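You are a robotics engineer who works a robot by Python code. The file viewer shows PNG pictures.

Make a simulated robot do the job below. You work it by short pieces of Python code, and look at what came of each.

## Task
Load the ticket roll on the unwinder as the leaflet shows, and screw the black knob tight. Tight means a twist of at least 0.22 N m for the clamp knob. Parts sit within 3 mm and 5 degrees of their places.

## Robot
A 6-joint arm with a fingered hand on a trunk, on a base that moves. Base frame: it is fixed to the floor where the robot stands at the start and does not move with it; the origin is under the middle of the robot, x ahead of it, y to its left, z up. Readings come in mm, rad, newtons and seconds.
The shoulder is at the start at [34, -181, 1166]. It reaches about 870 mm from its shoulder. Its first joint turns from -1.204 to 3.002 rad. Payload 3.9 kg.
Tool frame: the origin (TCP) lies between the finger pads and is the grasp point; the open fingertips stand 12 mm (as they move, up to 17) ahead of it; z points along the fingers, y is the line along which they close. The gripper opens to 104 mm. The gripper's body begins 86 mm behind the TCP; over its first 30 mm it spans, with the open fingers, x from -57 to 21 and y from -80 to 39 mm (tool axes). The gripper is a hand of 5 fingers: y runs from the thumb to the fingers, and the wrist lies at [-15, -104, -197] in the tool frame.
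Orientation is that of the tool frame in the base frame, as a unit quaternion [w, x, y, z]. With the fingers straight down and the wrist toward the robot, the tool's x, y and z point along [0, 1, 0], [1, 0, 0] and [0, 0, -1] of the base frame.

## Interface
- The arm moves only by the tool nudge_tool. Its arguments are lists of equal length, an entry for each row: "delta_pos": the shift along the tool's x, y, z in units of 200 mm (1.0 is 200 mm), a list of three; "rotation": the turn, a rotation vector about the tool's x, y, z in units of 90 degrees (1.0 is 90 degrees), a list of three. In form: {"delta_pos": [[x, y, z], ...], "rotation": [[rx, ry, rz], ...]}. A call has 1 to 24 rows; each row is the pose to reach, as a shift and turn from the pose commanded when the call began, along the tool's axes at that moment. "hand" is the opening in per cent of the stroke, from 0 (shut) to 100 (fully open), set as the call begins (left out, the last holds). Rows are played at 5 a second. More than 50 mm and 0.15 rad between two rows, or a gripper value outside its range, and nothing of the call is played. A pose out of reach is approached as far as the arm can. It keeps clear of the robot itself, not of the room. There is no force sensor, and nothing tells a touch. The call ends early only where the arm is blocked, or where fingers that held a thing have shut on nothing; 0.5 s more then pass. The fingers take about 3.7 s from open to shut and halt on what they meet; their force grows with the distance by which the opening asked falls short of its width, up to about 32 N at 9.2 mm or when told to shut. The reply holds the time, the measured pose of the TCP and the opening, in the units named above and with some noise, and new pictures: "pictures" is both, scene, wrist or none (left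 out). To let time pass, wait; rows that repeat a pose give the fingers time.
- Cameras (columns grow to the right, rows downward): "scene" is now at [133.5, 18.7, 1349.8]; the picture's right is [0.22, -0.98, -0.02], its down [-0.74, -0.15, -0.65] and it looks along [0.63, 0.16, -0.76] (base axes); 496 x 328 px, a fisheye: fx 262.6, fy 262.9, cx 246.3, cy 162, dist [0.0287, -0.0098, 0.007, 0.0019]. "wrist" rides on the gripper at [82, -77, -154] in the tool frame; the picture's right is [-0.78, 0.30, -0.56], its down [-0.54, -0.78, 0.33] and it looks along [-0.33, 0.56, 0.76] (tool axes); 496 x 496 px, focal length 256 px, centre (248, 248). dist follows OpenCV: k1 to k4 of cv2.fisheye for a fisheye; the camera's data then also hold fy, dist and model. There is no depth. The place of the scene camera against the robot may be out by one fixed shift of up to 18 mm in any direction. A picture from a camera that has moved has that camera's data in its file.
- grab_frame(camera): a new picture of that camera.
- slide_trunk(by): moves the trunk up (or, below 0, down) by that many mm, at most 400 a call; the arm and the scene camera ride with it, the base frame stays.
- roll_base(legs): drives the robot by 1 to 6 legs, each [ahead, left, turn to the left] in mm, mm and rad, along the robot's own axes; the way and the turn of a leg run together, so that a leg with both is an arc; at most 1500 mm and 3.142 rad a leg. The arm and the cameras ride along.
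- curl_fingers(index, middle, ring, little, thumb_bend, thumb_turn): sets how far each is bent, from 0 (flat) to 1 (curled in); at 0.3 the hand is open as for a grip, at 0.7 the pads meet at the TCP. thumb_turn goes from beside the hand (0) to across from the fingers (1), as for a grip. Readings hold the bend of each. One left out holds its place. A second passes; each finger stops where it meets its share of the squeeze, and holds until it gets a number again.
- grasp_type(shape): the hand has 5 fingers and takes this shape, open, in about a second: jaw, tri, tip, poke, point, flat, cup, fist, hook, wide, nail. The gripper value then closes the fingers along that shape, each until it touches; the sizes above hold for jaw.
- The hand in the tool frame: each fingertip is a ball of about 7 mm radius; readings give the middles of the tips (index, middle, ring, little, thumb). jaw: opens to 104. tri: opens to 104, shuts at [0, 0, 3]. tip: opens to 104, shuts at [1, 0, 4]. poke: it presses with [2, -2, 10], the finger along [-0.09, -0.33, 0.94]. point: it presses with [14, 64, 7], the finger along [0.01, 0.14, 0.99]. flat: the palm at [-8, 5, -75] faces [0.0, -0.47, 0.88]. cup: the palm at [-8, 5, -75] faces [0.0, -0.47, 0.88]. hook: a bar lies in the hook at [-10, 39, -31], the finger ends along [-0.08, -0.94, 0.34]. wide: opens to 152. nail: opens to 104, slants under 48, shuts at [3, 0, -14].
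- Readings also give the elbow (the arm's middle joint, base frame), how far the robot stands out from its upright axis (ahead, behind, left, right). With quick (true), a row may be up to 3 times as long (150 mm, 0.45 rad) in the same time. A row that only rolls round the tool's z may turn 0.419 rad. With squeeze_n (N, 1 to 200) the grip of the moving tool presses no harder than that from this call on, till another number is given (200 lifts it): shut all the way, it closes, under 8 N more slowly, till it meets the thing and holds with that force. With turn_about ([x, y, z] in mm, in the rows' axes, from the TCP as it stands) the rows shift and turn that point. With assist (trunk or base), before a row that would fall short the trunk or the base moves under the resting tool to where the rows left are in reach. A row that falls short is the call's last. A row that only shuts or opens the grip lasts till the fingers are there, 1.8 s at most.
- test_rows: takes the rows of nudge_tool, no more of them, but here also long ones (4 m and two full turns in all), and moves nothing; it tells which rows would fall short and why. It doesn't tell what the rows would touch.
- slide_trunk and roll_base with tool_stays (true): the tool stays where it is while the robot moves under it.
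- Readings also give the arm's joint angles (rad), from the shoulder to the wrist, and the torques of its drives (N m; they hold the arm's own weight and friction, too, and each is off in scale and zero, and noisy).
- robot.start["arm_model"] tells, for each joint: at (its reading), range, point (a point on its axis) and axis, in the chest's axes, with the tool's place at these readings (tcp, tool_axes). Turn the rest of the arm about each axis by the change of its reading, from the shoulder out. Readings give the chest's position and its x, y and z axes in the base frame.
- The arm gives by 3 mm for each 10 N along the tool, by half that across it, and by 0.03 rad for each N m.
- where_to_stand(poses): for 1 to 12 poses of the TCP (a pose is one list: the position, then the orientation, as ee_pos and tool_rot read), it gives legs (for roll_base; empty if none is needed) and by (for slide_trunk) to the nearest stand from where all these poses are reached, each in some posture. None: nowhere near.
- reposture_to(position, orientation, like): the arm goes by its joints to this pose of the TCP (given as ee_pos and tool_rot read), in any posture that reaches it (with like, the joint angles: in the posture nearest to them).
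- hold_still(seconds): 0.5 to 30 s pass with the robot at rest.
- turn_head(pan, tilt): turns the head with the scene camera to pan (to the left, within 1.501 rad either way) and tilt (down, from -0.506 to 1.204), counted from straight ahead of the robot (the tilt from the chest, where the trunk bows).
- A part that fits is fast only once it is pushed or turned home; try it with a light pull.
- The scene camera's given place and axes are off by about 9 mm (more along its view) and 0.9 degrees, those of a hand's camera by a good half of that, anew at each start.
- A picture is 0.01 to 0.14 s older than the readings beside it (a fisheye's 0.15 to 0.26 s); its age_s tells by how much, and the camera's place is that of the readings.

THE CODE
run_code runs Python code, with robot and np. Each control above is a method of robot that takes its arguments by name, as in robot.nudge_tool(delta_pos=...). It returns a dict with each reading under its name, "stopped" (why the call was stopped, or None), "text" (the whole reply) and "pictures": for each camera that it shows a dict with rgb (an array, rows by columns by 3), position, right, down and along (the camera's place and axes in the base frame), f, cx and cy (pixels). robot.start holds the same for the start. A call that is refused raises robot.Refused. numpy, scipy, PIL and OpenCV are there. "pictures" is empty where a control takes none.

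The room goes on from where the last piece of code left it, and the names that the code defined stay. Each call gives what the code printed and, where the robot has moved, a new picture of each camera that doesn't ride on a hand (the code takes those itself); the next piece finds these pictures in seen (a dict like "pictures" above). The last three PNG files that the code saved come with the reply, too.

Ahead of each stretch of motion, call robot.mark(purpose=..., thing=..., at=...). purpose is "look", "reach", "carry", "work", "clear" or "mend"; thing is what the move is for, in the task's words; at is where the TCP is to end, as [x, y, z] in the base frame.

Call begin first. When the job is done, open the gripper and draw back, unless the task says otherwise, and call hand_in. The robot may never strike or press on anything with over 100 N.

Request:
begin()

```text
The code runs in /workdir/runs/start0.
time: 0.0
ee_pos: [486.0, -290.3, 1064.4]
tool_rot: [-0.001, 0.707, 0.707, 0.0]
gripper_width: 103.8
shape: jaw
bend: [0.3, 0.3, 0.3, 0.3, 0.3, 0.97]
fingertips: [[5.9, 58.5, 3.0], [-11.3, 58.6, 3.4], [-28.8, 58.2, 0.7], [-42.3, 58.3, -18.6], [-0.6, -59.2, 1.3]]
joint angles: [-0.112, 2.447, 0.0, 2.269, 1.358, -0.45, 1.248]
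joint torques: [10.69, 7.21, -0.2, -4.84, -0.69, 0.26, -0.03]
elbow: [115.8, -393.7, 1408.3]
trunk travel left (down, up): [-273.0, 184.0]
robot x, y, heading: [-1.8, -1.9, 0.0]
stands out: [562.0, 284.0, 284.0, 475.0]
chest position: [-4.1, -2.1, 1168.1]
chest axes: [[0.9959, 0.0003, -0.0908], [0.0, 1.0, 0.0031], [0.0908, -0.0031, 0.9959]]
head pan, tilt: [0.223, 0.775]
at 0 s; pictures: scene
```

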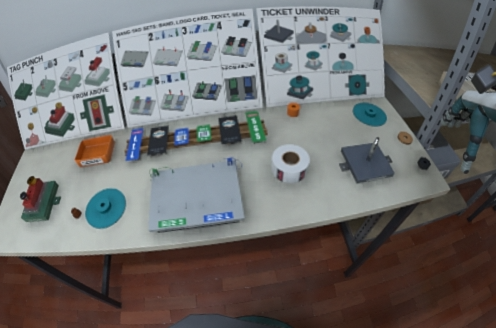

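```python
from PIL import Image
import cv2, os
print(os.getcwd())
print(robot.start.keys())
print(robot.start['arm_model'])
p=robot.start['pictures']['scene']
print({k:v for k,v in p.items() if k!='rgb'})
def save(img,name,scale=1,box=None):
    im=Image.fromarray(img.astype(np.uint8))
    if box: im=im.crop(box)
    im=im.resize((int(im.width*scale),int(im.height*scale)),Image.LANCZOS)
    im.save(name)
save(p['rgb'],'a.png',3)
save(p['rgb'],'b.png',8,(250,0,395,115))
w=robot.grab_frame(camera='wrist')
print(w.keys(), w['text'])
pw=w['pictures']['wrist']
print({k:v for k,v in pw.items() if k!='rgb'})
save(pw['rgb'],'c.png',2)
```

```text
/workdir/runs/start0
dict_keys(['stopped', 'text', 'time', 'ee_pos', 'tool_rot', 'gripper_width', 'shape', 'bend', 'fingertips', 'joint angles', 'joint torques', 'elbow', 'trunk travel left (down, up)', 'robot x, y, heading', 'stands out', 'chest position', 'chest axes', 'head pan, tilt', 'pictures', 'arm_model'])
{'at': [-0.11135, 2.4473, 0.0, 2.26928, 1.35734, -0.45012, 1.24756], 'range': [[-1.15192, 2.96706], [-0.40143, 2.56563], [0.0, 0.0], [0.03491, 2.51327], [-2.86234, 2.86234], [-2.00713, 2.00713], [-3.00197, 3.00197]], 'point': [[38.7, -108.0, 1.3], [38.6, -177.7, 1.5], [47.0, -241.0, 77.6], [96.2, -388.7, 251.7], [185.8, -363.6, 211.2], [374.9, -298.6, 131.7], [411.8, -298.8, 91.0]], 'axis': [[-0.0003, -1.0, 0.0031], [-0.9939, 0.0006, 0.11], [0.0, 0.0, 0.0], [0.0706, 0.7704, 0.6336], [0.707, 0.4095, -0.5767], [0.7027, -0.3144, 0.6382], [0.6714, -0.0039, -0.7411]], 'slides': [False, False, False, False, False, False, False], 'tcp': [496.7, -284.6, -55.4], 'tool_axes': [[0.0001, 1.0, -0.0052], [0.9959, 0.0004, 0.0902], [0.0902, -0.0051, -0.9959]]}
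{'position': array([ 133.5,   18.7, 1349.8]), 'right': array([ 0.22  , -0.9752, -0.0231]), 'down': array([-0.7441, -0.1524, -0.6505]), 'along': array([ 0.6308,  0.1602, -0.7592]), 'f': 262.6, 'cx': 246.3, 'cy': 162.0, 'fy': 262.9, 'dist': array([ 0.0287, -0.0098,  0.007 ,  0.0019]), 'model': 'fisheye', 'age_s': 0.228}
dict_keys(['stopped', 'text', 'taken', 'pictures']) taken
{'position': array([ 408.7, -209.7, 1218.3]), 'right': array([ 0.2971, -0.7773,  0.5546]), 'down': array([-0.7783, -0.5337, -0.331 ]), 'along': array([ 0.5532, -0.3333, -0.7634]), 'f': 256.2, 'cx': 248.0, 'cy': 248.0, 'age_s': 0.052}
at 0 s; pictures: a.png, b.png, c.png
```

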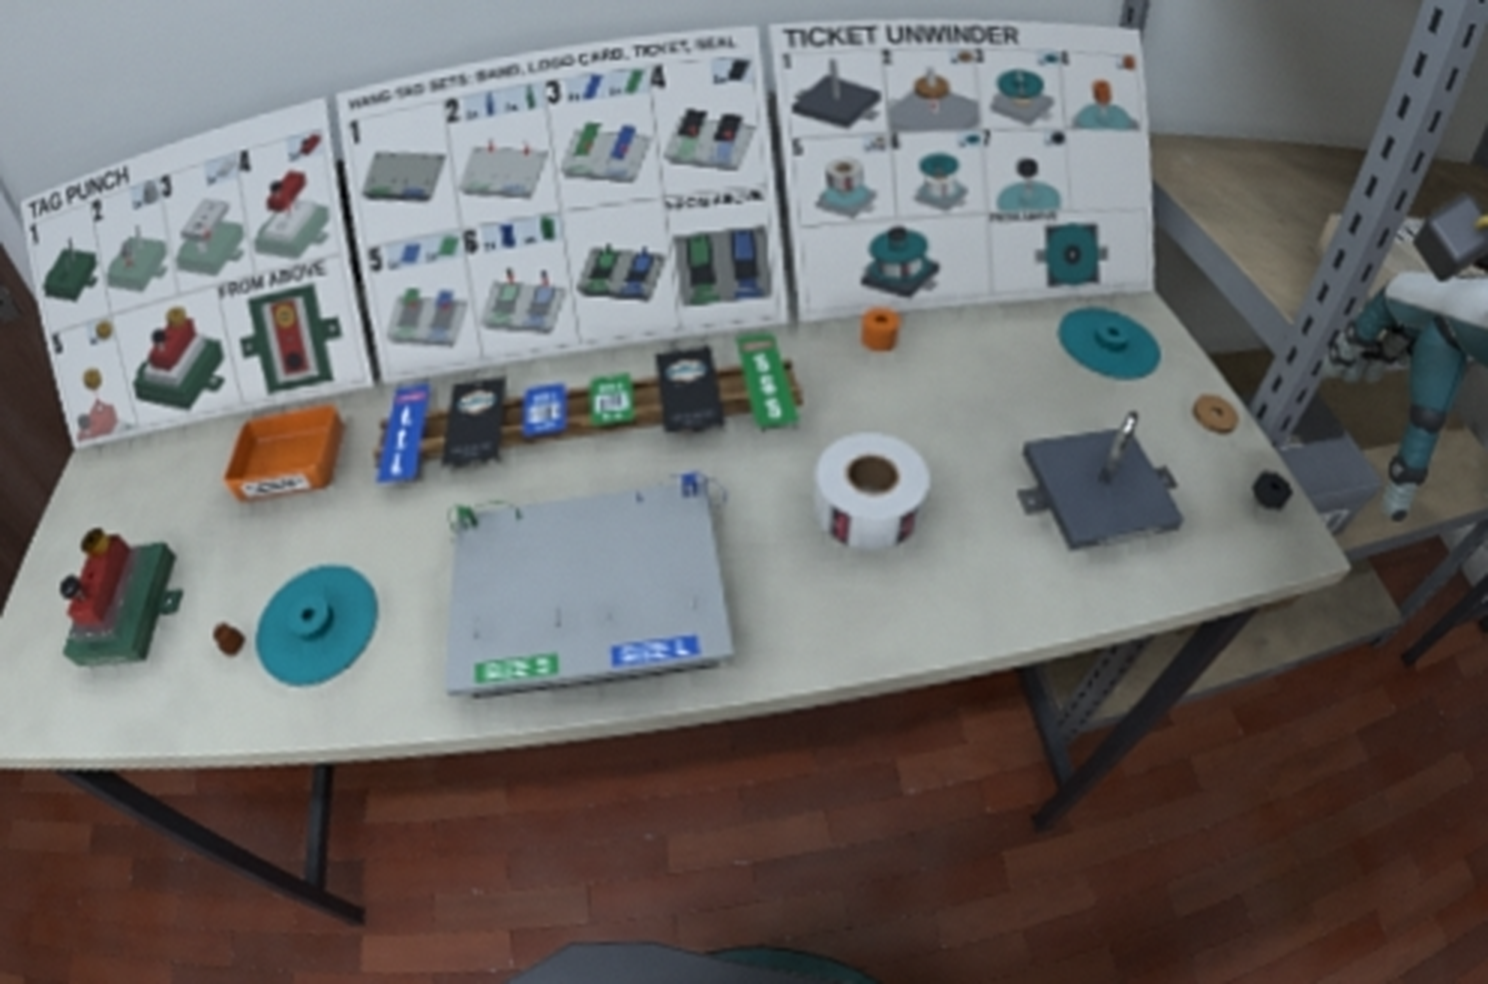

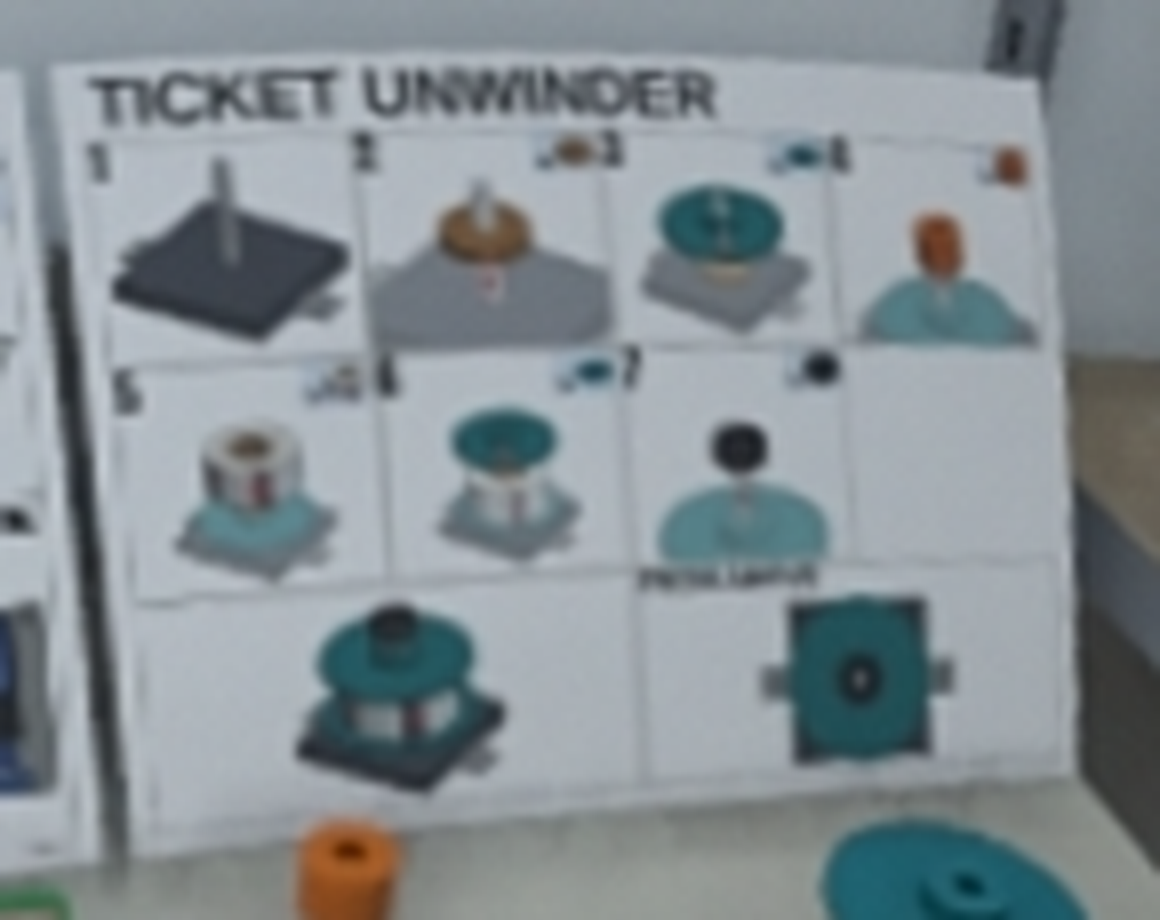

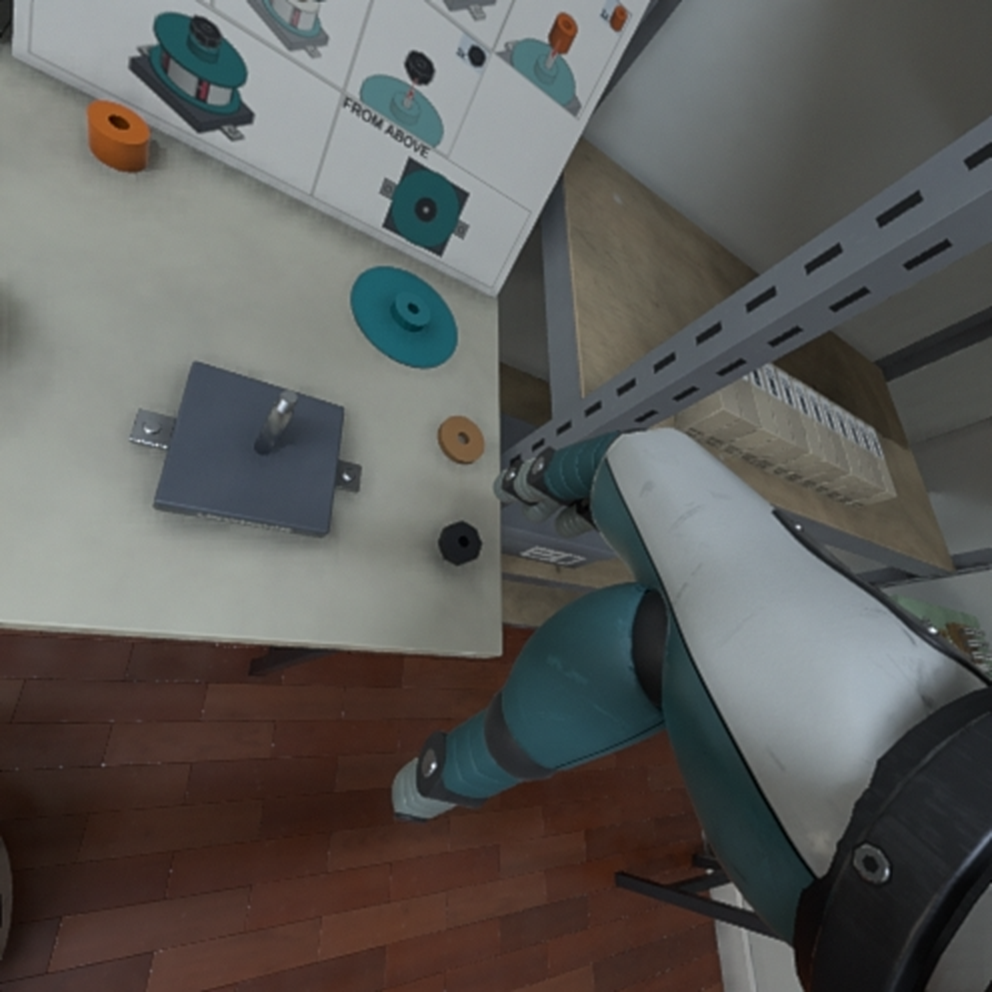

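```python
from scipy.spatial.transform import Rotation as Rot
def grab(cam,n=1):
    ps=[robot.grab_frame(camera=cam)['pictures'][cam] for _ in range(n)]
    p=dict(ps[-1]); p['rgb']=np.mean([q['rgb'].astype(float) for q in ps],axis=0)
    for k in ['position','right','down','along']:
        p[k]=np.mean([q[k] for q in ps],axis=0)
    return p
def ray(p,u,v):
    if p.get('model')=='fisheye':
        K=np.array([[p['f'],0,p['cx']],[0,p['fy'],p['cy']],[0,0,1]])
        x,y=cv2.fisheye.undistortPoints(np.array([[[u,v]]],float),K,np.array(p['dist']))[0,0]
    else:
        x,y=(u-p['cx'])/p['f'],(v-p['cy'])/p['f']
    d=x*p['right']+y*p['down']+p['along']
    return np.array(p['position'],float), d/np.linalg.norm(d)
def proj(p,X):
    X=np.atleast_2d(X)-p['position']
    x,y,z=X@p['right'],X@p['down'],X@p['along']
    if p.get('model')=='fisheye':
        r=np.hypot(x,y); th=np.arctan2(r,z); k=p['dist']
        td=th*(1+k[0]*th**2+k[1]*th**4+k[2]*th**6+k[3]*th**8)
        return np.c_[p['cx']+p['f']*td*x/r,p['cy']+p['fy']*td*y/r]
    return np.c_[p['cx']+p['f']*x/z,p['cy']+p['f']*y/z]
def onz(p,u,v,z):
    o,d=ray(p,u,v); return o+d*(z-o[2])/d[2]
def tri(obs):
    A=np.zeros((3,3));b=np.zeros(3);rs=[]
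    for p,u,v in obs:
        o,d=ray(p,u,v);M=np.eye(3)-np.outer(d,d);A+=M;b+=M@o;rs.append((o,M))
    X=np.linalg.solve(A,b)
    return X,[float(np.linalg.norm(M@(X-o))) for o,M in rs]
np.set_printoptions(precision=2,suppress=True)
S0=grab('scene',10); W0=grab('wrist',10)
print(S0['position'],W0['position'])
save(S0['rgb'],'a.png',9,(255,5,390,105))
save(W0['rgb'],'b.png',4,(0,0,330,200))
save(W0['rgb'],'c.png',5,(50,120,270,310))
for n,a,b in [('sleeve top',(880,316),(119,121)),('disc hub',(1112,331),(413,309)),('washer',(1217,412),(463,438)),('knob',(1274,488),(463,541)),('spindle top',(1132,414),(290,396)),('spindle base',(1108,476),(264,447)),('table corner',(1348,570),(502,654)),('base corner',(1071,545),(155,504))]:
    print(n,*tri([(S0,a[0]/3-.5,a[1]/3-.5),(W0,b[0]/2-.5,b[1]/2-.5)]))
```

```text
[ 133.5   18.7 1349.8] [ 408.7 -209.7 1218.3]
sleeve top [750.26  28.01 881.51] [10.481016026890883, 10.481016026890805]
disc hub [ 781.83 -209.24  885.78] [11.217380570738767, 11.217380570739008]
washer [ 674.76 -297.36  901.21] [7.144790530626276, 7.144790530626108]
knob [ 583.48 -328.04  912.19] [3.5738359574669754, 3.573835957467087]
spindle top [ 583.39 -179.97  956.22] [8.370928670611779, 8.370928670611944]
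spindle base [ 579.03 -180.78  891.78] [7.338093489431298, 7.338093489431397]
table corner [ 530.99 -403.59  887.64] [0.18909675879265198, 0.1890967587926961]
base corner [ 518.1  -150.9   872.83] [6.45601293406022, 6.45601293406019]
at 0 s; pictures: a.png, b.png, c.png
```

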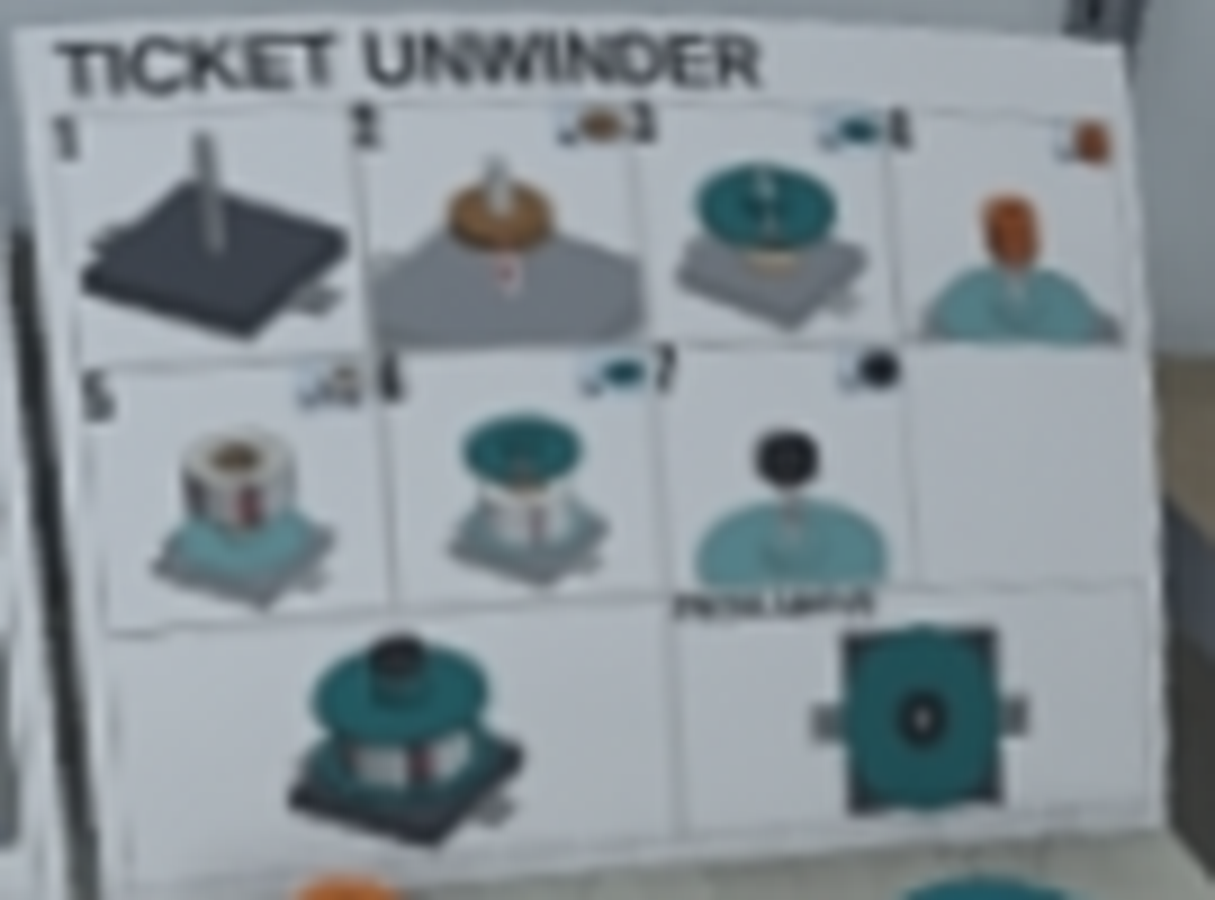

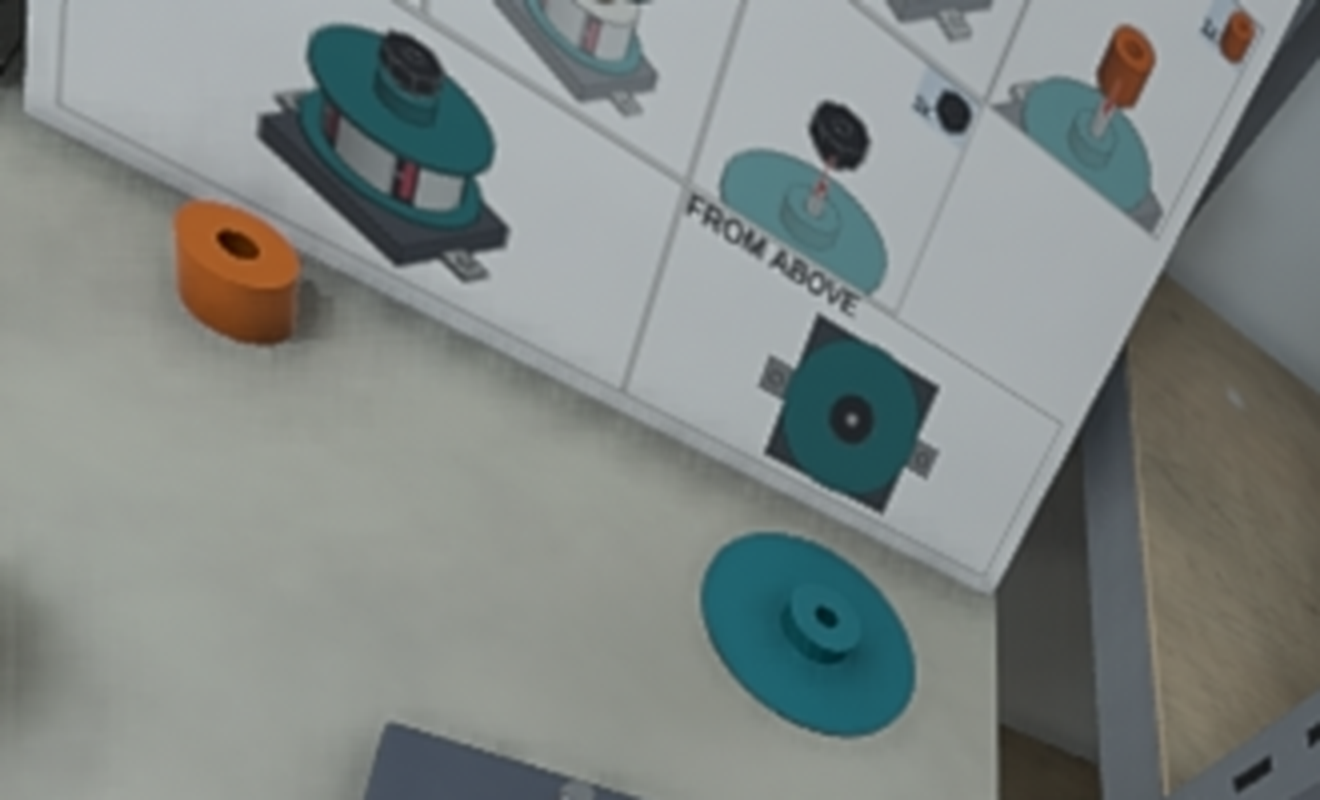

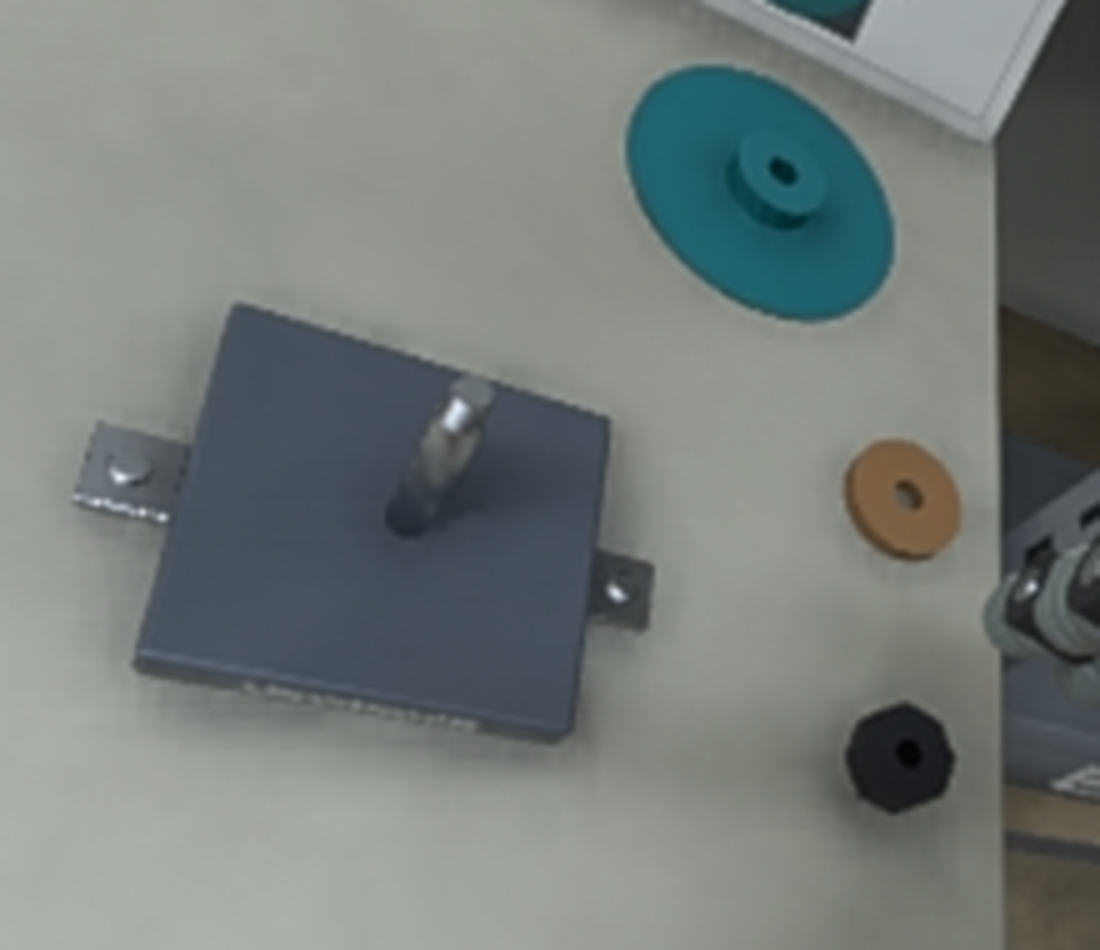

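```python
def topview(p,z,xr,yr,res=1.0):
    xs=np.arange(xr[1],xr[0],-res); ys=np.arange(yr[1],yr[0],-res)
    X,Y=np.meshgrid(xs,ys,indexing='ij')
    P=np.c_[X.ravel(),Y.ravel(),np.full(X.size,z)]
    uv=proj(p,P).astype(np.float32)
    bad=((P-p['position'])@p['along'])<1
    uv[bad]=-100
    return cv2.remap(p['rgb'].astype(np.float32),uv[:,0].reshape(X.shape),uv[:,1].reshape(X.shape),cv2.INTER_CUBIC).clip(0,255)
def grid(img,xr,yr,res,step=100):
    img=np.ascontiguousarray(img.astype(np.uint8))
    for x in range(int(np.ceil(xr[0]/step))*step,int(xr[1]),step):
        r=int((xr[1]-x)/res); cv2.line(img,(0,r),(img.shape[1],r),(255,255,0),1); cv2.putText(img,str(x),(2,r-2),0,0.45,(255,255,0),1)
    for y in range(int(np.ceil(yr[0]/step))*step,int(yr[1]),step):
        c=int((yr[1]-y)/res); cv2.line(img,(c,0),(c,img.shape[0]),(255,255,0),1); cv2.putText(img,str(y),(c+2,12),0,0.45,(255,255,0),1)
    return img
xr=(100,1000);yr=(-650,800)
save(grid(topview(S0,865,xr,yr),xr,yr,1),'a.png')
save(grid(topview(W0,865,xr,yr),xr,yr,1),'b.png')
for p,pts,s in [(S0,[(1255,425),(1425,0),(1295,440),(1488,40)],3),(W0,[(505,455),(992,120),(992,245),(640,425)],2)]:
    for u,v in pts:
        o,d=ray(p,u/s,v/s); print(o,d,np.degrees(np.arctan2(d[1],d[0])))
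save(S0['rgb'],'c.png',8,(380,40,496,200))
```

```text
[ 133.5   18.7 1349.8] [ 0.69 -0.45 -0.57] -33.22328962265047
[ 133.5   18.7 1349.8] [ 0.85 -0.53 -0.08] -31.926897828573722
[ 133.5   18.7 1349.8] [ 0.66 -0.5  -0.56] -36.736118388336884
[ 133.5   18.7 1349.8] [ 0.8  -0.59 -0.09] -36.333073718239355
[ 408.7 -209.7 1218.3] [ 0.62 -0.3  -0.72] -26.112904198459145
[ 408.7 -209.7 1218.3] [ 0.9  -0.44  0.01] -26.178639586062996
[ 408.7 -209.7 1218.3] [ 0.83 -0.56 -0.04] -34.000310215865795
[ 408.7 -209.7 1218.3] [ 0.71 -0.46 -0.54] -32.68956425250231
at 0 s; pictures: a.png, b.png, c.png
```

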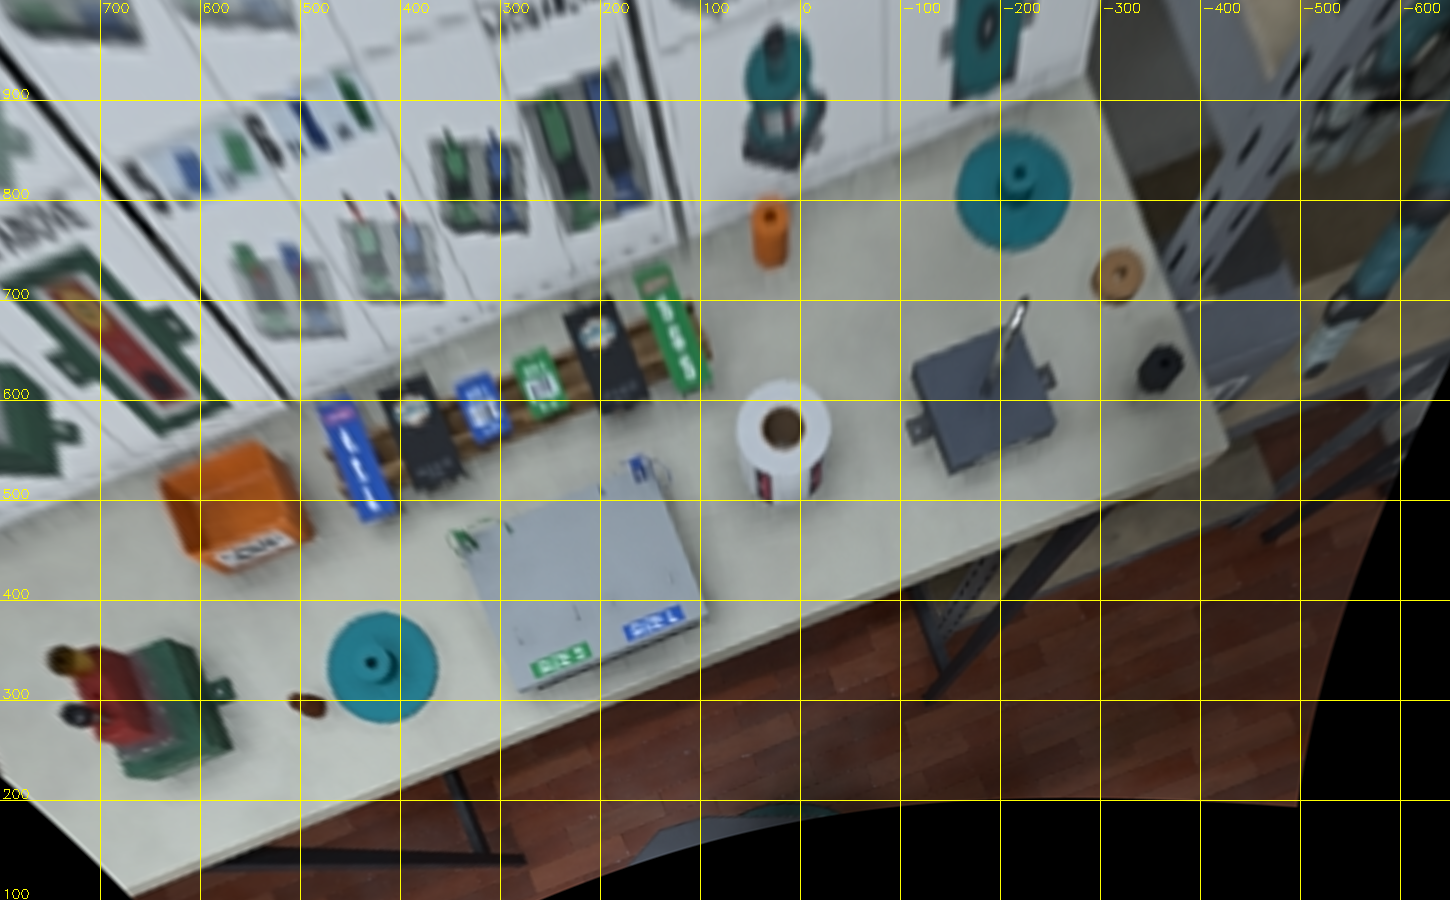

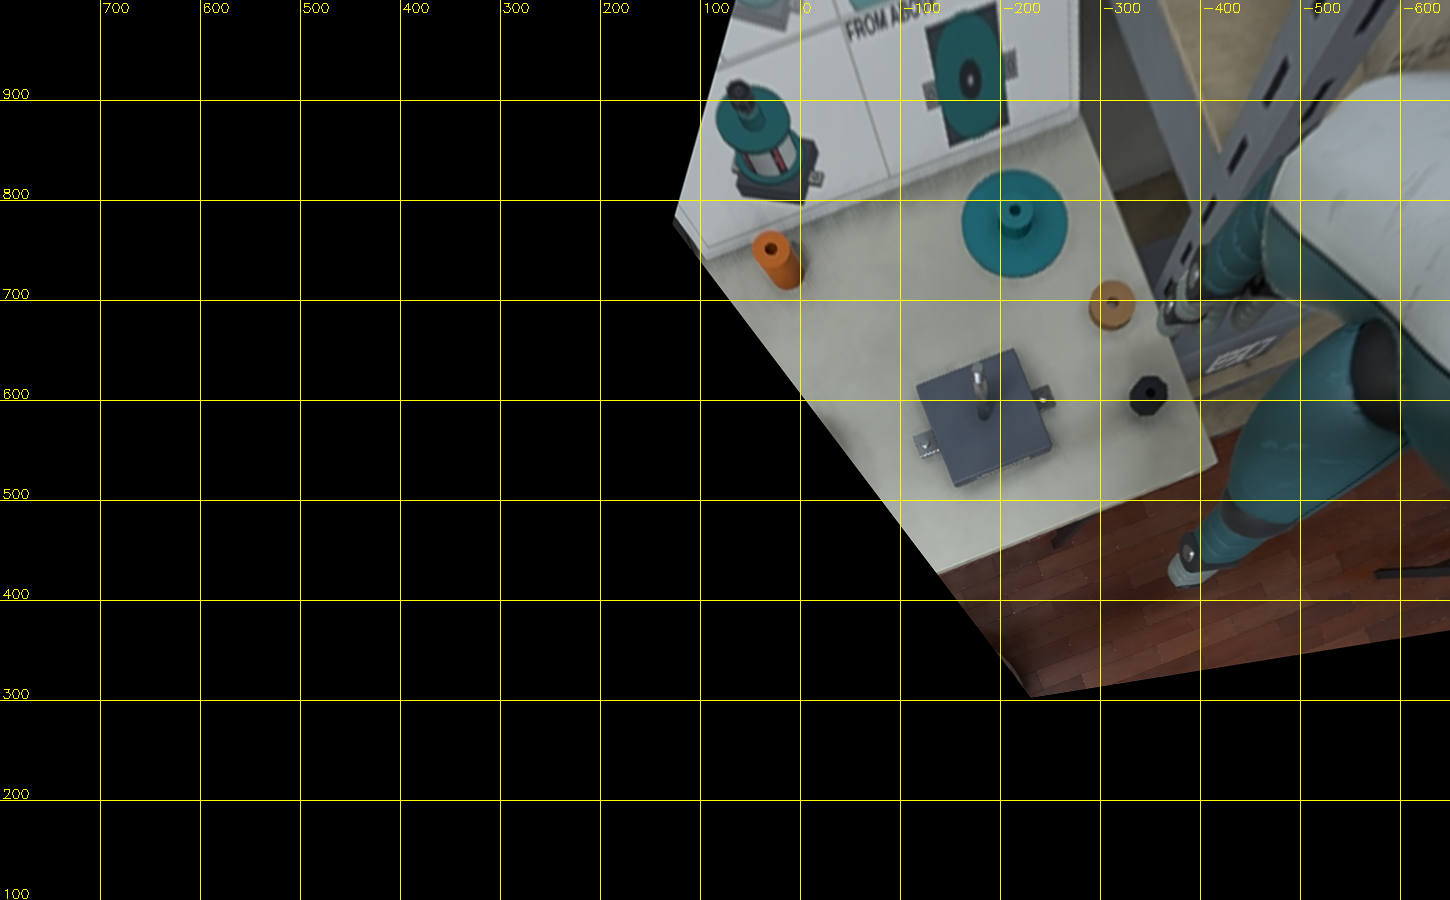

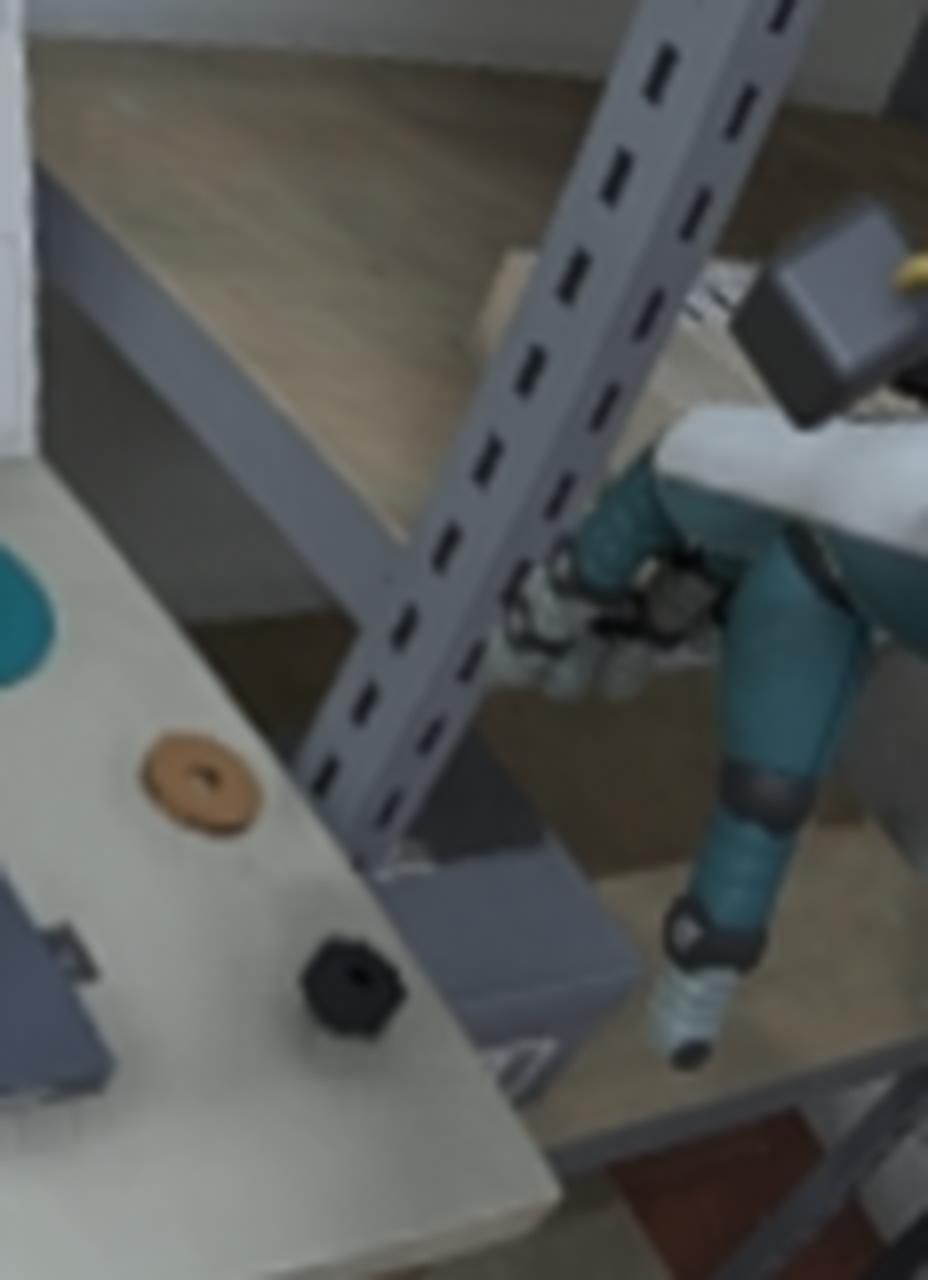

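```python
from scipy.optimize import least_squares
AM=robot.start['arm_model']
def q2R(q): return Rot.from_quat([q[1],q[2],q[3],q[0]]).as_matrix()
def R2q(R):
    q=Rot.from_matrix(R).as_quat(); return [q[3],q[0],q[1],q[2]]
RD=np.array([[0,1,0],[1,0,0],[0,0,-1.]])
def Rz(d): return Rot.from_euler('z',d,degrees=True).as_matrix()
def Rx(d): return Rot.from_euler('x',d,degrees=True).as_matrix()
def Ry(d): return Rot.from_euler('y',d,degrees=True).as_matrix()
def down(yaw): return Rz(yaw)@RD
def fk(q,st,pts=False):
    R=np.eye(3);t=np.zeros(3);P=[]
    for i in range(7):
        a=np.array(AM['axis'][i]);p=np.array(AM['point'][i]);P.append(R@p+t)
        if i==2: continue
        Ri=Rot.from_rotvec(a/np.linalg.norm(a)*(q[i]-AM['at'][i])).as_matrix()
        t=t+R@(p-Ri@p);R=R@Ri
    C=np.array(st['chest axes']).T;c=np.array(st['chest position'])
    out=(C@(R@np.array(AM['tcp'])+t)+c, C@R@np.array(AM['tool_axes']).T)
    if pts: return out+(np.array(P)@C.T+c,)
    return out
idx=[0,1,3,4,5,6];rng=np.array(AM['range'])
def ik(p,R,st,q0=None):
    q0=np.array(st['joint angles'] if q0 is None else q0,float)
    def f(x):
        q=np.zeros(7);q[idx]=x;pp,RR=fk(q,st)
        return np.r_[pp-p,200*Rot.from_matrix(RR@R.T).as_rotvec()]
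    r=least_squares(f,np.clip(q0[idx],rng[idx,0]+1e-3,rng[idx,1]-1e-3),bounds=(rng[idx,0],rng[idx,1]))
    q=np.zeros(7);q[idx]=r.x
    return q,np.linalg.norm(r.fun)
st=robot.start
print(fk(st['joint angles'],st))
for n,p in [('washer',(690,-305,875)),('discA',(775,-212,885)),('sleeve',(730,15,895)),('roll',(530,10,895)),('discB',(325,410,885)),('knob',(595,-340,880)),('sp lo',(582,-182,890)),('sp hi',(582,-182,1000))]:
    for yaw in (-40,-20,0,22,45,70,90,112):
        q,e=ik(np.array(p),down(yaw),st)
        print(n,yaw,q,round(e,1),fk(q,st,True)[2][3].round())
```

```text
(array([ 485.52, -286.41, 1066.66]), array([[ 0.,  1., -0.],
       [ 1., -0., -0.],
       [-0., -0., -1.]]))
washer -40 [-0.95  2.57  0.    1.49  0.16 -0.16  3.  ] 87.1 [ 289. -360. 1280.]
washer -20 [-0.94  2.57  0.    1.45 -0.07 -0.1   2.96] 69.9 [ 287. -360. 1284.]
washer 0 [-0.96  2.57  0.    1.36  0.59  0.23  2.03] 72.5 [ 290. -360. 1277.]
washer 22 [-1.05  2.57  0.    1.28  0.95  0.49  1.36] 62.8 [ 299. -360. 1256.]
washer 45 [-1.11  2.57  0.    1.17  0.91  0.71  1.1 ] 60.1 [ 304. -360. 1238.]
washer 70 [-1.15  2.57  0.    1.07  0.78  0.91  0.87] 73.5 [ 307. -360. 1227.]
washer 90 [-1.15  2.57  0.    1.02  0.66  1.03  0.67] 92.3 [ 307. -360. 1227.]
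washer 112 [-1.15  2.57  0.    0.98  0.52  1.14  0.43] 115.1 [ 307. -360. 1227.]
discA -40 [-0.85  2.57  0.    1.54  0.16 -0.11  3.  ] 189.1 [ 277. -360. 1304.]
discA -20 [-0.84  2.57  0.    1.58 -0.11 -0.22  3.  ] 180.5 [ 275. -360. 1308.]
discA 0 [-0.85  2.57  0.    1.6  -0.4  -0.35  3.  ] 180.4 [ 276. -360. 1306.]
discA 22 [-1.01  2.57  0.    1.31  1.1   0.62  1.26] 173.4 [ 295. -360. 1265.]
discA 45 [-1.04  2.57  0.    1.28  1.09  0.75  0.94] 169.7 [ 298. -360. 1257.]
discA 70 [-1.07  2.57  0.    1.23  1.    0.88  0.68] 175.8 [ 301. -360. 1250.]
discA 90 [-1.08  2.57  0.    1.19  0.89  0.97  0.48] 187.5 [ 302. -360. 1246.]
discA 112 [-1.09  2.57  0.    1.15  0.75  1.04  0.25] 204.8 [ 302. -360. 1244.]
sleeve -40 [-0.62  2.57  0.    1.99  0.12 -0.24  3.  ] 310.0 [ 238. -360. 1357.]
sleeve -20 [-0.66  2.57  0.    2.04 -0.25 -0.5   3.  ] 296.9 [ 245. -360. 1349.]
sleeve 0 [-0.71  2.57  0.    1.78  0.91  0.39  1.81] 308.5 [ 254. -360. 1338.]
sleeve 22 [-0.78  2.57  0.    1.79  1.29  0.64  1.02] 297.0 [ 266. -360. 1322.]
sleeve 45 [-0.8   2.57  0.    1.79  1.27  0.74  0.69] 287.8 [ 269. -360. 1317.]
sleeve 70 [-0.82  2.57  0.    1.78  1.16  0.81  0.43] 285.5 [ 271. -360. 1313.]
sleeve 90 [-0.82  2.57  0.    1.76  1.06  0.85  0.24] 289.6 [ 272. -360. 1312.]
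sleeve 112 [-0.82  2.57  0.    1.74  0.92  0.87  0.03] 299.3 [ 273. -360. 1311.]
roll -40 [-0.58  2.57  0.    2.35  0.1  -0.5   3.  ] 211.4 [ 231. -360. 1364.]
roll -20 [-0.64  2.57  0.    2.33 -0.2  -0.61  3.  ] 189.9 [ 242. -360. 1352.]
roll 0 [-0.69  2.57  0.    2.28 -0.47 -0.65  3.  ] 174.5 [ 251. -360. 1342.]
roll 22 [-0.71  2.57  0.    2.22 -0.74 -0.64  3.  ] 167.4 [ 255. -360. 1337.]
roll 45 [-0.69  2.57  0.    2.15  1.33  0.58  0.57] 187.3 [ 250. -360. 1343.]
roll 70 [-0.71  2.57  0.    2.12  1.15  0.65  0.38] 177.2 [ 254. -360. 1338.]
roll 90 [-0.72  2.57  0.    2.09  0.99  0.68  0.25] 177.8 [ 256. -360. 1336.]
roll 112 [-0.72  2.57  0.    2.06  0.81  0.71  0.09] 186.8 [ 257. -360. 1335.]
discB -40 [-0.48  2.57  0.    2.51  0.32  0.08  3.  ] 516.8 [ 208. -360. 1384.]
discB -20 [-1.14  2.57  0.    2.51 -0.98 -1.18  3.  ] 486.7 [ 306. -360. 1229.]
discB 0 [-1.07  2.57  0.    2.51 -1.03 -1.1   3.  ] 468.7 [ 301. -360. 1249.]
discB 22 [-0.91  2.57  0.    2.51  1.51  0.95  0.29] 498.3 [ 284. -360. 1290.]
discB 45 [-0.91  2.57  0.    2.51  1.4   0.96  0.07] 482.9 [ 284. -360. 1292.]
discB 70 [-0.88  2.57  0.    2.51  1.27  0.94 -0.11] 471.4 [ 280. -360. 1298.]
discB 90 [-0.85  2.57  0.    2.51  1.17  0.9  -0.24] 466.7 [ 276. -360. 1305.]
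discB 112 [-0.82  2.57  0.    2.51  1.04  0.86 -0.37] 466.2 [ 272. -360. 1313.]
knob -40 [-0.83  2.57  0.    1.82  0.66 -0.48  2.51] 28.1 [ 274. -360. 1310.]
knob -20 [-0.85  2.57  0.    1.74  0.56 -0.32  2.31] 3.2 [ 276. -360. 1305.]
knob 0 [-0.87  2.49  0.    1.56 -0.04 -0.02  2.53] 4.3 [ 267. -381. 1292.]
knob 22 [-0.88  2.54  0.    1.64  1.31  0.2   0.91] 0.0 [ 276. -368. 1295.]
knob 45 [-1.    2.49  0.    1.34  0.64  0.61  1.21] 0.0 [ 281. -382. 1261.]
knob 70 [-1.15  2.54  0.    1.02  0.53  1.03  1.04] 2.9 [ 303. -366. 1226.]
knob 90 [-1.15  2.57  0.    0.97  0.41  1.17  0.83] 24.1 [ 307. -360. 1227.]
knob 112 [-1.15  2.57  0.    0.93  0.3   1.3   0.55] 46.3 [ 307. -360. 1227.]
sp lo -40 [-0.75  2.57  0.    2.04  0.19 -0.48  3.  ] 100.8 [ 260. -360. 1330.]
sp lo -20 [-0.76  2.57  0.    1.97 -0.05 -0.39  2.93] 78.3 [ 262. -360. 1327.]
sp lo 0 [-0.75  2.57  0.    1.9  -0.33 -0.32  2.92] 63.9 [ 262. -360. 1328.]
sp lo 22 [-0.75  2.57  0.    1.87 -0.68 -0.33  2.96] 68.9 [ 262. -360. 1328.]
sp lo 45 [-0.81  2.57  0.    1.78  1.02  0.46  0.91] 66.0 [ 270. -360. 1316.]
sp lo 70 [-0.86  2.57  0.    1.69  0.83  0.64  0.73] 63.4 [ 277. -360. 1304.]
sp lo 90 [-0.89  2.57  0.    1.6   0.66  0.79  0.59] 74.8 [ 282. -360. 1295.]
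sp lo 112 [-0.91  2.57  0.    1.53  0.5   0.93  0.41] 95.1 [ 284. -360. 1291.]
sp hi -40 [-0.48  2.57  0.    2.16  0.46 -0.47  2.74] 100.3 [ 209. -360. 1384.]
sp hi -20 [-0.5   2.57  0.    2.08  0.29 -0.33  2.62] 74.9 [ 213. -360. 1380.]
sp hi 0 [-0.51  2.57  0.    1.96  0.01 -0.12  2.61] 54.1 [ 216. -360. 1378.]
sp hi 22 [-0.5   2.57  0.    1.9   0.34  0.13  1.99] 50.6 [ 213. -360. 1380.]
sp hi 45 [-0.57  2.57  0.    1.82  0.69  0.41  1.31] 45.4 [ 228. -360. 1366.]
sp hi 70 [-0.64  2.57  0.    1.69  0.59  0.69  1.05] 51.5 [ 242. -360. 1352.]
sp hi 90 [-0.69  2.57  0.    1.59  0.5   0.89  0.85] 66.8 [ 251. -360. 1342.]
sp hi 112 [-0.72  2.57  0.    1.51  0.39  1.07  0.61] 89.5 [ 256. -360. 1336.]
at 0 s; pictures: none, as the robot has not moved
```

```python
import time
def allik(p,R,st,n=30,seed=0):
    rs=np.random.RandomState(seed);S=[]
    for k in range(n):
        q,e=ik(np.array(p,float),R,st,rs.uniform(rng[:,0],rng[:,1]))
        if e<1 and not any(np.abs(q-s).max()<0.05 for s in S): S.append(q)
    return S
cmd_p=np.array(st['ee_pos'],float);cmd_R=down(0)
def rows_for(poses):
    dp=[(cmd_R.T@(np.array(p)-cmd_p)/200).tolist() for p,R in poses]
    ro=[(Rot.from_matrix(cmd_R.T@R).as_rotvec()/(np.pi/2)).tolist() for p,R in poses]
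    return dict(delta_pos=dp,rotation=ro)
t=time.time()
T=[('washer',(690,-305,875)),('discA',(775,-212,885)),('sleeve',(730,15,895)),('roll',(530,10,895)),('discB',(325,410,885)),('knob',(595,-340,880)),('sp lo',(582,-182,890)),('sp hi',(582,-182,1000))]
for n,p in T:
    for yaw in (22,):
        print(n,yaw,allik(p,down(yaw),st,15))
        print(robot.test_rows(**rows_for([(p,down(yaw))]))['text'])
        print(robot.where_to_stand(poses=[list(p)+R2q(down(yaw))])['text'])
print(time.time()-t)
```

```text
washer 22 [array([ 1.05,  0.42,  0.  ,  0.77, -2.49,  1.27,  2.43]), array([ 1.03,  0.23,  0.  ,  1.02,  0.45, -1.4 , -0.48])]
would fall short: row 1 (row 1: joint 2 at its end (1 is at the shoulder); short by 110.0 mm and 0.14 rad; another posture of the arm reaches the last pose; with assist the robot looks for a place from which the rows are in reach)
fingertips at the last pose, as now bent (base frame): [[740.0, -277.0, 874.0], [748.0, -293.0, 873.0], [754.0, -308.0, 877.0], [758.0, -323.0, 896.0], [634.0, -327.0, 875.0]]
legs: [[75.0, -75.0, 0.0]]
by: 0.0
discA 22 []
would fall short: row 1 (row 1: joint 2 at its end (1 is at the shoulder); short by 288.0 mm and 0.314 rad; the last pose is in reach with the trunk moved by -50.0 mm; with assist the robot looks for a place from which the rows are in reach)
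fingertips at the last pose, as now bent (base frame): [[825.0, -184.0, 884.0], [833.0, -200.0, 883.0], [839.0, -215.0, 887.0], [843.0, -230.0, 906.0], [719.0, -234.0, 885.0]]
legs: [[150.0, 0.0, 0.0]]
by: 0.0
sleeve 22 [array([ 1.24, -0.34,  0.  ,  0.6 , -0.08, -1.13, -0.11])]
would fall short: row 1 (row 1: joint 2 at its end (1 is at the shoulder); short by 388.0 mm and 0.349 rad; another posture of the arm reaches the last pose; with assist the robot looks for a place from which the rows are in reach)
fingertips at the last pose, as now bent (base frame): [[780.0, 43.0, 894.0], [788.0, 27.0, 893.0], [794.0, 12.0, 897.0], [798.0, -3.0, 916.0], [674.0, -7.0, 895.0]]
legs: [[75.0, 75.0, 0.0]]
by: -100.0
roll 22 []
would fall short: row 1 (row 1: joint 2 at its end (1 is at the shoulder); short by 285.0 mm and 0.314 rad; no clear posture reaches the last pose from here; it does with the base 0.0 mm ahead and 100.0 to the left; it does with the tool turned by [0.244, 0.105, 0.0] rad about the base axes; with assist the robot looks for a place from which the rows are in reach)
fingertips at the last pose, as now bent (base frame): [[580.0, 38.0, 894.0], [588.0, 22.0, 893.0], [594.0, 7.0, 897.0], [598.0, -8.0, 916.0], [474.0, -12.0, 895.0]]
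legs: [[0.0, 150.0, 0.0]]
by: 0.0
discB 22 []
would fall short: row 1 (row 1: joint 2 at its end (1 is at the shoulder); short by 680.0 mm and 0.349 rad; no clear posture reaches the last pose from here; it does with the base 0.0 mm ahead and 600.0 to the left; with assist the robot looks for a place from which the rows are in reach)
fingertips at the last pose, as now bent (base frame): [[375.0, 438.0, 884.0], [382.0, 422.0, 883.0], [389.0, 407.0, 887.0], [393.0, 392.0, 906.0], [269.0, 388.0, 885.0]]
legs: [[-75.0, 0.0, 0.0], [0.0, 0.0, 1.047]]
by: 0.0
knob 22 [array([ 0.73,  0.64,  0.  ,  1.25, -2.26,  1.4 ,  2.59]), array([-0.88,  2.54,  0.  ,  1.64,  1.31,  0.2 ,  0.91]), array([ 0.7 ,  0.44,  0.  ,  1.57,  0.66, -1.57, -0.31])]
would fall short: row 1 (row 1: the arm can't take that pose from this posture; short by 47.0 mm and 0.07 rad; another posture of the arm reaches the last pose; with assist the robot looks for a place from which the rows are in reach)
fingertips at the last pose, as now bent (base frame): [[645.0, -312.0, 879.0], [653.0, -328.0, 878.0], [659.0, -343.0, 882.0], [663.0, -358.0, 901.0], [539.0, -362.0, 880.0]]
legs: []
by: 0.0
sp lo 22 [array([ 0.69,  0.33,  0.  ,  1.59, -2.58,  1.58,  2.84]), array([ 0.68, -0.02,  0.  ,  1.76,  0.21, -1.73, -0.28])]
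would fall short: row 1 (row 1: joint 2 at its end (1 is at the shoulder); short by 103.0 mm and 0.175 rad; another posture of the arm reaches the last pose; with assist the robot looks for a place from which the rows are in reach)
fingertips at the last pose, as now bent (base frame): [[632.0, -154.0, 889.0], [640.0, -170.0, 888.0], [646.0, -185.0, 892.0], [650.0, -200.0, 911.0], [526.0, -204.0, 890.0]]
legs: []
by: 0.0
sp hi 22 [array([ 0.92,  0.34,  0.  ,  1.61, -2.57,  1.82,  2.9 ]), array([ 0.91, -0.02,  0.  ,  1.78,  0.23, -1.98, -0.22])]
would fall short: row 1 (row 1: joint 2 at its end (1 is at the shoulder); short by 116.0 mm and 0.279 rad; another posture of the arm reaches the last pose; with assist the robot looks for a place from which the rows are in reach)
fingertips at the last pose, as now bent (base frame): [[632.0, -154.0, 999.0], [640.0, -170.0, 998.0], [646.0, -185.0, 1002.0], [650.0, -200.0, 1021.0], [526.0, -204.0, 1000.0]]
legs: []
by: 0.0
7.925947666168213
at 0 s; pictures: scene
```

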